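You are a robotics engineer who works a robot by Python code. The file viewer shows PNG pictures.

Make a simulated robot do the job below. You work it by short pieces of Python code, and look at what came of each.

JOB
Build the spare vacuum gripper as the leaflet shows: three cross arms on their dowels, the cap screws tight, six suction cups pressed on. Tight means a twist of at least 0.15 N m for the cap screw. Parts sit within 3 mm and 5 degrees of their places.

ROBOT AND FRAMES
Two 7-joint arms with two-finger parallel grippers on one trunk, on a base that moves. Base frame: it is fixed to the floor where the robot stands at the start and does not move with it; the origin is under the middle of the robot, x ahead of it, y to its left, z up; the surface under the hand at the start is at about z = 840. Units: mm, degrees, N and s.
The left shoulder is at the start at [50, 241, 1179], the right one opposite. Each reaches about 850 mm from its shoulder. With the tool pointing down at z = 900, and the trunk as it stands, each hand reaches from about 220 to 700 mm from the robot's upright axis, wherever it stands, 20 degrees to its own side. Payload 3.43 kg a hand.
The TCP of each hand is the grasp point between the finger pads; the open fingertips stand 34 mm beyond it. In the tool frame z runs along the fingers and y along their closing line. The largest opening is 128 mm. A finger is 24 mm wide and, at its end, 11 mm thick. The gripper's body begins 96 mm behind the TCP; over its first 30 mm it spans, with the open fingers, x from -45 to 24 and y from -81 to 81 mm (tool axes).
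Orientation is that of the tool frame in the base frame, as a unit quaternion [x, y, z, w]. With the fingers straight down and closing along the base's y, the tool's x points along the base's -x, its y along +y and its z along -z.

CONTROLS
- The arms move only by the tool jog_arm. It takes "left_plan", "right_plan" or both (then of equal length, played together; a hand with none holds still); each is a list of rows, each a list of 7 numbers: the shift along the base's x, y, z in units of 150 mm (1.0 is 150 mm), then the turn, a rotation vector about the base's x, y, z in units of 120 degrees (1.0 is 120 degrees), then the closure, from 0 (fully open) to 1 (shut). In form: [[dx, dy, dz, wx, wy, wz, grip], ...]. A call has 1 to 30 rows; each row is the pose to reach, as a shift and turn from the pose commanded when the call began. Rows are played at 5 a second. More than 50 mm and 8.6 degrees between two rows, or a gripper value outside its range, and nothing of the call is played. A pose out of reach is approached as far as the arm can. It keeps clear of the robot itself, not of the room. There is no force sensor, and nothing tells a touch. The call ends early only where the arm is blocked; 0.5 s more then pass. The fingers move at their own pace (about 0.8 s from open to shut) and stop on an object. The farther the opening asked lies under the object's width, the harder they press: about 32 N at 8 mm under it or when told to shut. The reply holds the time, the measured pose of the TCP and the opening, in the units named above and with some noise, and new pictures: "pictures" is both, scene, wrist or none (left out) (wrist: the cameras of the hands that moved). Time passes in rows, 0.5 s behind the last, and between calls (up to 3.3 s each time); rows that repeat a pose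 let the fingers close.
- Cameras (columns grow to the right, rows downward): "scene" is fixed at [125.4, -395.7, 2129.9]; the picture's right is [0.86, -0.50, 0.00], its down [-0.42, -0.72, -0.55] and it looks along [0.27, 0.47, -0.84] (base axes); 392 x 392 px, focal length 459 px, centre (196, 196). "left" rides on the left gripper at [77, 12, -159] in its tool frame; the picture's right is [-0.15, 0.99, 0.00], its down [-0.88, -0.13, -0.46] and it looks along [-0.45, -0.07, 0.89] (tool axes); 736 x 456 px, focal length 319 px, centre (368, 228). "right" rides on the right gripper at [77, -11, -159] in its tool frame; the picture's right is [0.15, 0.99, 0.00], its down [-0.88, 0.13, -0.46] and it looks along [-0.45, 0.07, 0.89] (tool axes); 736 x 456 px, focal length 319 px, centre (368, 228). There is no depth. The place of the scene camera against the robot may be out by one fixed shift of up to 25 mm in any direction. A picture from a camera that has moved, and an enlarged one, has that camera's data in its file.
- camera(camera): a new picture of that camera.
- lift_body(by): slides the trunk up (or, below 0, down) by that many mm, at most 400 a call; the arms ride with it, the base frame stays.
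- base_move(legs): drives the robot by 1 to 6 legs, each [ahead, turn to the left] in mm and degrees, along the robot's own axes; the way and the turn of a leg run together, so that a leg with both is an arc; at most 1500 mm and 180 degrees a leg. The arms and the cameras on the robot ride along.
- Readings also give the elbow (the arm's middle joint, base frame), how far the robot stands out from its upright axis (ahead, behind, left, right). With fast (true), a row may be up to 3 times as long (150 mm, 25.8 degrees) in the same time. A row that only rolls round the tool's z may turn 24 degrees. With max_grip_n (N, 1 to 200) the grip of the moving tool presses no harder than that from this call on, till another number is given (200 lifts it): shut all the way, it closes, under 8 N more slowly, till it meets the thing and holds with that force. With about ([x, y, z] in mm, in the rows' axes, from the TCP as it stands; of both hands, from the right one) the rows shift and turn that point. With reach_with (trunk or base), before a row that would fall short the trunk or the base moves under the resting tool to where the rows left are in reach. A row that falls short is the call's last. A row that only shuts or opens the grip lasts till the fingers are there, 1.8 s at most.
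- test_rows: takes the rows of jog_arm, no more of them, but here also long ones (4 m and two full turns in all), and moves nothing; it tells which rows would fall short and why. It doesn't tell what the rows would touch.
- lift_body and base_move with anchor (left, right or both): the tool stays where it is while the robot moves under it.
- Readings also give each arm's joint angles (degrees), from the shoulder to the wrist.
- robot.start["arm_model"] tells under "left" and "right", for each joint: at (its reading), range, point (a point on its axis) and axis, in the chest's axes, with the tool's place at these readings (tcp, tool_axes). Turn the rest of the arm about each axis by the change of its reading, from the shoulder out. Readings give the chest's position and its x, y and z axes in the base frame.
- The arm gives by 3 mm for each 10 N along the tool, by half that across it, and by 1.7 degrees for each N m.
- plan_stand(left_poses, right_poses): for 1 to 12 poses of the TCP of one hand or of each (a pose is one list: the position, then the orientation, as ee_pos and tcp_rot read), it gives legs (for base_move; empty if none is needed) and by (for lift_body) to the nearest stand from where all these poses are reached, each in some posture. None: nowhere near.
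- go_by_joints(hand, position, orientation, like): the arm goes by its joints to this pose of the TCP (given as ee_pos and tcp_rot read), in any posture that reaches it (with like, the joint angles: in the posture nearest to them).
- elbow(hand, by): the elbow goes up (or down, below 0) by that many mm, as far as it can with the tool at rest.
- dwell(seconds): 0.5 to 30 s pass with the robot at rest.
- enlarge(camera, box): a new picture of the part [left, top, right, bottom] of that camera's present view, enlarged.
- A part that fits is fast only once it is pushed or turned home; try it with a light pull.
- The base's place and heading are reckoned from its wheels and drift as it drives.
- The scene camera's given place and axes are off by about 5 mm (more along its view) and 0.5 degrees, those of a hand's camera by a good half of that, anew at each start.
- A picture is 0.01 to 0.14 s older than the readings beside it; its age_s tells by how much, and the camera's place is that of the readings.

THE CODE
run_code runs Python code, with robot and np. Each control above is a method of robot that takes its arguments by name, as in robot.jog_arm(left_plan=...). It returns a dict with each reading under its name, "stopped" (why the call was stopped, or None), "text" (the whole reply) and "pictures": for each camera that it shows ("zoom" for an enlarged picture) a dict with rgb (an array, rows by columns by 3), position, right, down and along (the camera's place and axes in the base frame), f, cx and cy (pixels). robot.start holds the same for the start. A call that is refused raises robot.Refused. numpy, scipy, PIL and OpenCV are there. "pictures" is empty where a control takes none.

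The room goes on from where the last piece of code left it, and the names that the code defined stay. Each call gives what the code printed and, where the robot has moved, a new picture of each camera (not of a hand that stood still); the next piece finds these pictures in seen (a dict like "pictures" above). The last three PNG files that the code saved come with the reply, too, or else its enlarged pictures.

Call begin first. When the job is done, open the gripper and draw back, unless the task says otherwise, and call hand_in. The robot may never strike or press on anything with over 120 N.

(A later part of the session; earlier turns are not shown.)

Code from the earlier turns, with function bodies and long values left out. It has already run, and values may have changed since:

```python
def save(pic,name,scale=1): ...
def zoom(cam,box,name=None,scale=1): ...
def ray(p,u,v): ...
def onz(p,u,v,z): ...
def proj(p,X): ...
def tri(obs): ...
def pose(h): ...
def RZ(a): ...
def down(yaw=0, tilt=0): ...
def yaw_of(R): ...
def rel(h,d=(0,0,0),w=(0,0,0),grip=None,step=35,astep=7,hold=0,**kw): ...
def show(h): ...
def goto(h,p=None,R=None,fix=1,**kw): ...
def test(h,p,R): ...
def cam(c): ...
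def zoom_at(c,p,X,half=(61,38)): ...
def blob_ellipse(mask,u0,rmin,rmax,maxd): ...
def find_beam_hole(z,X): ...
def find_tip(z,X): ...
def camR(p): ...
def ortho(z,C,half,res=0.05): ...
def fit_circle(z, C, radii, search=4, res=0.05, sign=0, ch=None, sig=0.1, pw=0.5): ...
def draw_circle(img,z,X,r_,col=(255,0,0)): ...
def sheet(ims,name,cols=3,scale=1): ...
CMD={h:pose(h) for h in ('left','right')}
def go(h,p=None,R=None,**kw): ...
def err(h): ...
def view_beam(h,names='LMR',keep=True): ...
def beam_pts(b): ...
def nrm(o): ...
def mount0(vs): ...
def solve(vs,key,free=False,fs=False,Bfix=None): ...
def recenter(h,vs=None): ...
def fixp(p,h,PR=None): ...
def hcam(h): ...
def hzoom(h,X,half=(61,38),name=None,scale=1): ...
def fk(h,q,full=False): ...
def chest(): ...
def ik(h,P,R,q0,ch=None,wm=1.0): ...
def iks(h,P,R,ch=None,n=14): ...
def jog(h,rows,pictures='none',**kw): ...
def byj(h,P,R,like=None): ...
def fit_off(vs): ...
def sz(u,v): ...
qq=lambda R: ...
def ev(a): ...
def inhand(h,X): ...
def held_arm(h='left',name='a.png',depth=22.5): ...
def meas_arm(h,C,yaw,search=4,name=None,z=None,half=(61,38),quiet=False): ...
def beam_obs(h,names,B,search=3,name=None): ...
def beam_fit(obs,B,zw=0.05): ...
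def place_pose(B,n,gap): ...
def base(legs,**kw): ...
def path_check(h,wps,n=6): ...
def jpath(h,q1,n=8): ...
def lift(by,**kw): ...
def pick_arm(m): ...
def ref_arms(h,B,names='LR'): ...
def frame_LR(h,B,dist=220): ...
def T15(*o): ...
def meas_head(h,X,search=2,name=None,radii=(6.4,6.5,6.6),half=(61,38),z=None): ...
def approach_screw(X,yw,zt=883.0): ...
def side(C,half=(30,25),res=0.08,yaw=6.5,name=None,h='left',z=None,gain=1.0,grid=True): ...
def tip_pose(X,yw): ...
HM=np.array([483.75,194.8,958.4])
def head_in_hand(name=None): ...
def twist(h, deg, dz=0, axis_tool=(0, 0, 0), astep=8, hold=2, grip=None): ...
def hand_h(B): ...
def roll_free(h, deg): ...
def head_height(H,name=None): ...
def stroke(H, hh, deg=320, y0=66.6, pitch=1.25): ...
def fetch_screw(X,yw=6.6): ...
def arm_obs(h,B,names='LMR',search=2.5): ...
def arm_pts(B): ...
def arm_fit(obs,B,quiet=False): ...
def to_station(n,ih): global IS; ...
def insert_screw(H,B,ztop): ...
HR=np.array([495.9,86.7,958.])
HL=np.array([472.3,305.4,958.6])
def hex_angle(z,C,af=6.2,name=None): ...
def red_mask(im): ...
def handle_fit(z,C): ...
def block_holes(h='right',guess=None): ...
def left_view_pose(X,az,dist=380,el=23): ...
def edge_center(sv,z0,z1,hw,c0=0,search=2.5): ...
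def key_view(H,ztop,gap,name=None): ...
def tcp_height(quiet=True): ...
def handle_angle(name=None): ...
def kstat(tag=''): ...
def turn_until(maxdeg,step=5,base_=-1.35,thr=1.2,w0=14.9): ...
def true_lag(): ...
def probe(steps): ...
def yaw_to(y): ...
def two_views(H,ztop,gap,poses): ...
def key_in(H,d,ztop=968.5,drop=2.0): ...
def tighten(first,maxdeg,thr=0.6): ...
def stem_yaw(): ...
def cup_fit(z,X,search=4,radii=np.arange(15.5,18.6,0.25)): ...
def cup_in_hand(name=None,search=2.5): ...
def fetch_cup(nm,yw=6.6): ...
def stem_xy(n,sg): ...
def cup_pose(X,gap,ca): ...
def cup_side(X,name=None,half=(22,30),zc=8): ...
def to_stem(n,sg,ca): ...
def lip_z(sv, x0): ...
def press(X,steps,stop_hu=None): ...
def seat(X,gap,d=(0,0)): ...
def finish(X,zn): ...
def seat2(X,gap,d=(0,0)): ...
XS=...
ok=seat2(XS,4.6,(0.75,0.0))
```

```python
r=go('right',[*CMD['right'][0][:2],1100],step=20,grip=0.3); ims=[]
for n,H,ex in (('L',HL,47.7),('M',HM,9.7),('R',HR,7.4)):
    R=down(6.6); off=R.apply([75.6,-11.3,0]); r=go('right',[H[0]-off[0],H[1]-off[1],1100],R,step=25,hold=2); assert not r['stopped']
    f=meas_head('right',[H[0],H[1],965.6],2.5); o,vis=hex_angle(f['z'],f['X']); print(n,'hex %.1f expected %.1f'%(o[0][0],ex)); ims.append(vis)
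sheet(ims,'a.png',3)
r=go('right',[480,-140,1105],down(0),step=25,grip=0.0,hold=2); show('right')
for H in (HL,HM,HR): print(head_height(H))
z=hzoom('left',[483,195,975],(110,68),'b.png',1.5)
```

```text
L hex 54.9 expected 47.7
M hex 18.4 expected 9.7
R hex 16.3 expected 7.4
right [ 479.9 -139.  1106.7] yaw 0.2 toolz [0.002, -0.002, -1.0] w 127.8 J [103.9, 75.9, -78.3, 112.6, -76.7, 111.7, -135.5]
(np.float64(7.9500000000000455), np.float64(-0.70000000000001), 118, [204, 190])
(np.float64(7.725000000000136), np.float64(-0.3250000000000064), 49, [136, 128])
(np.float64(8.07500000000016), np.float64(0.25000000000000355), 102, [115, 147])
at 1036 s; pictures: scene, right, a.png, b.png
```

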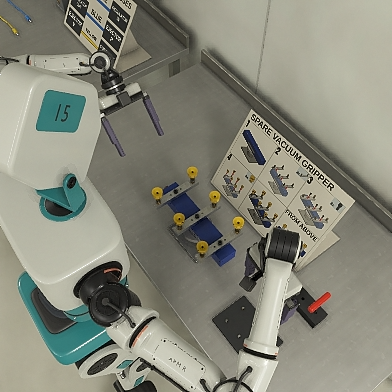

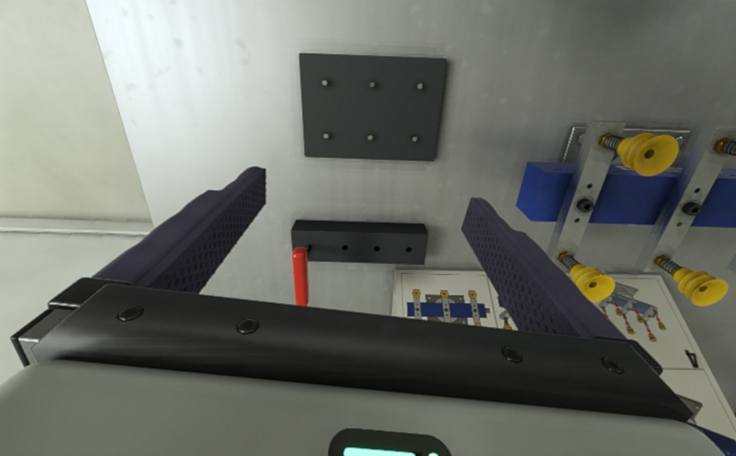

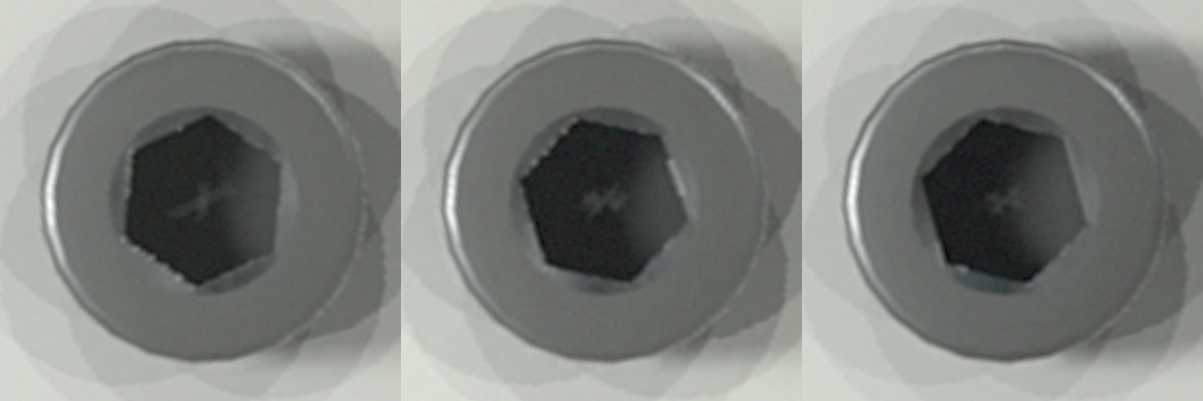

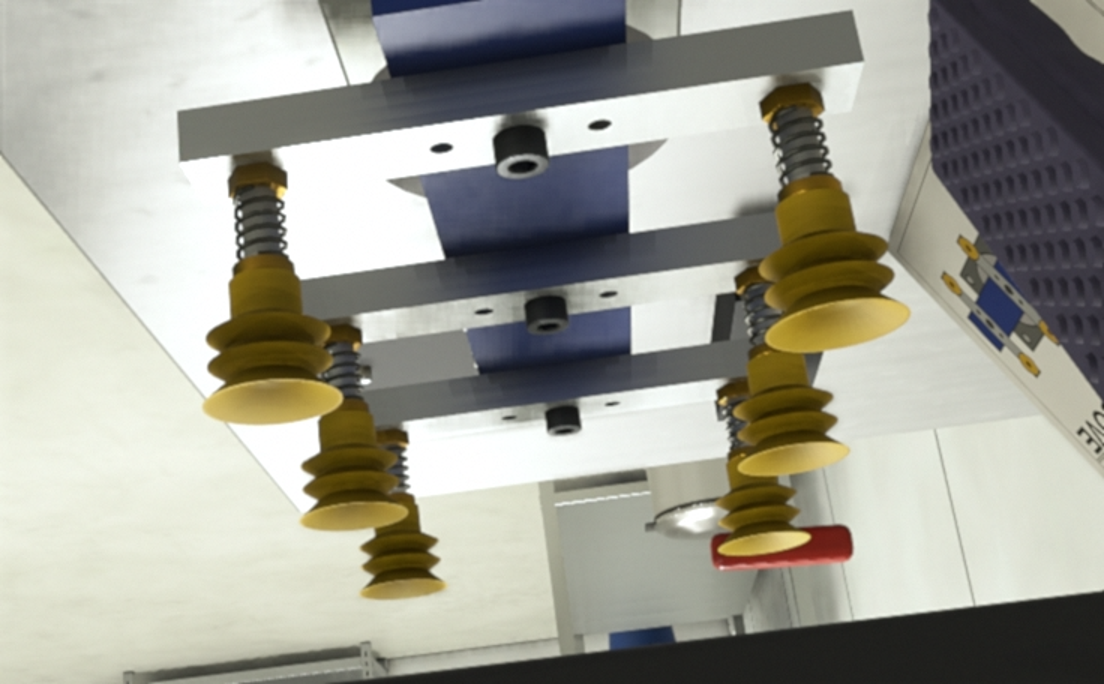

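```python
r=go('left',[430,560,1090],down(276,20),step=20,grip=0.0); show('left')
r=go('right',[450,-190,1100],down(0),step=20,grip=0.0,hold=2); show('right')
r=robot.dwell(seconds=2)
zoom('scene',[135,150,345,380],'a.png',2.2)
```

```text
left [ 429.7  560.5 1089.6] yaw -84.1 toolz [0.036, -0.343, -0.939] w 128.2 J [123.7, 78.8, -107.1, 109.5, -61.5, 91.9, 124.2]
right [ 449.8 -189.4 1102. ] yaw 0.2 toolz [0.002, -0.004, -1.0] w 127.8 J [103.2, 86.0, -76.9, 114.9, -77.6, 113.3, -143.5]
at 1041 s; pictures: scene, right, left, a.png
```

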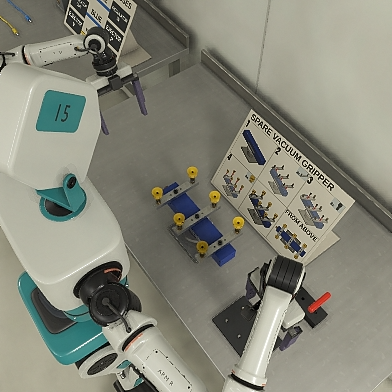

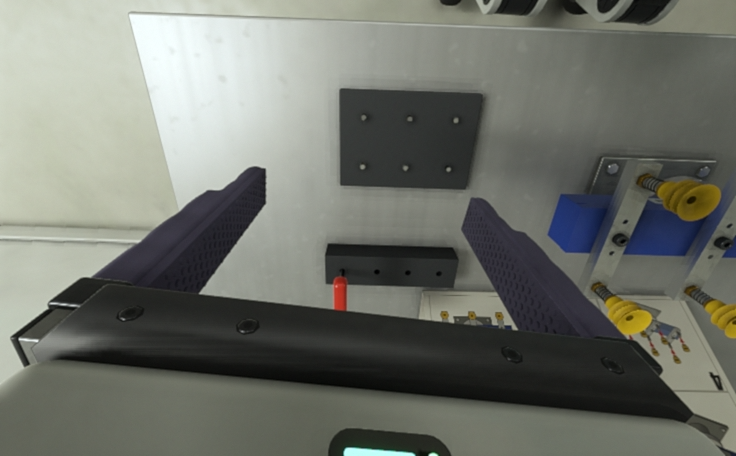

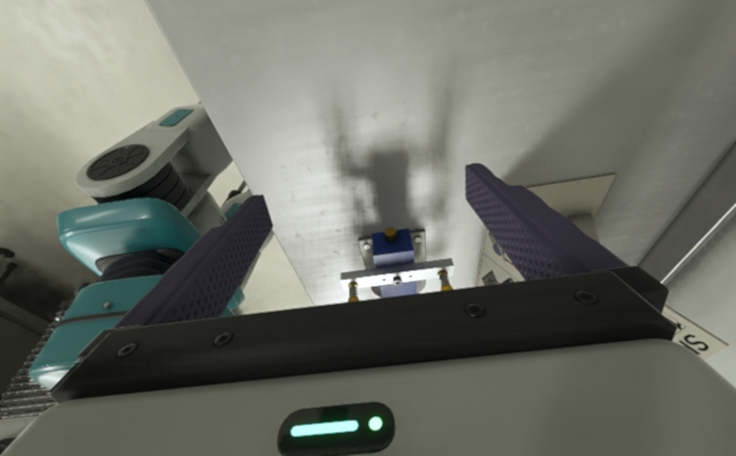

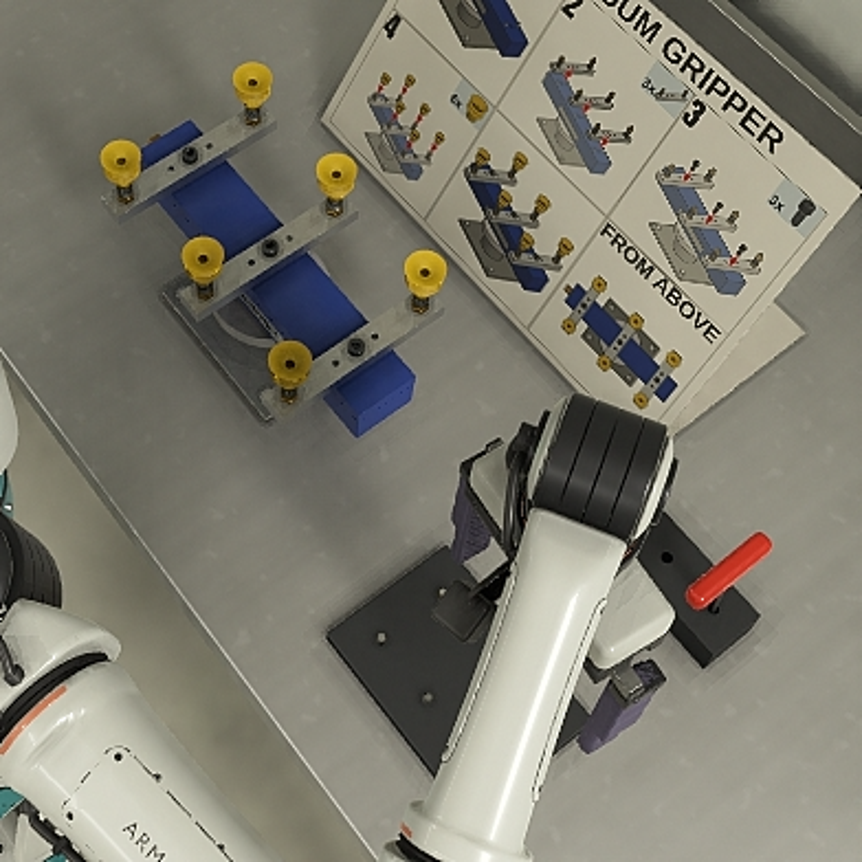

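Request:
hand_in()

```text
Handed in.
```

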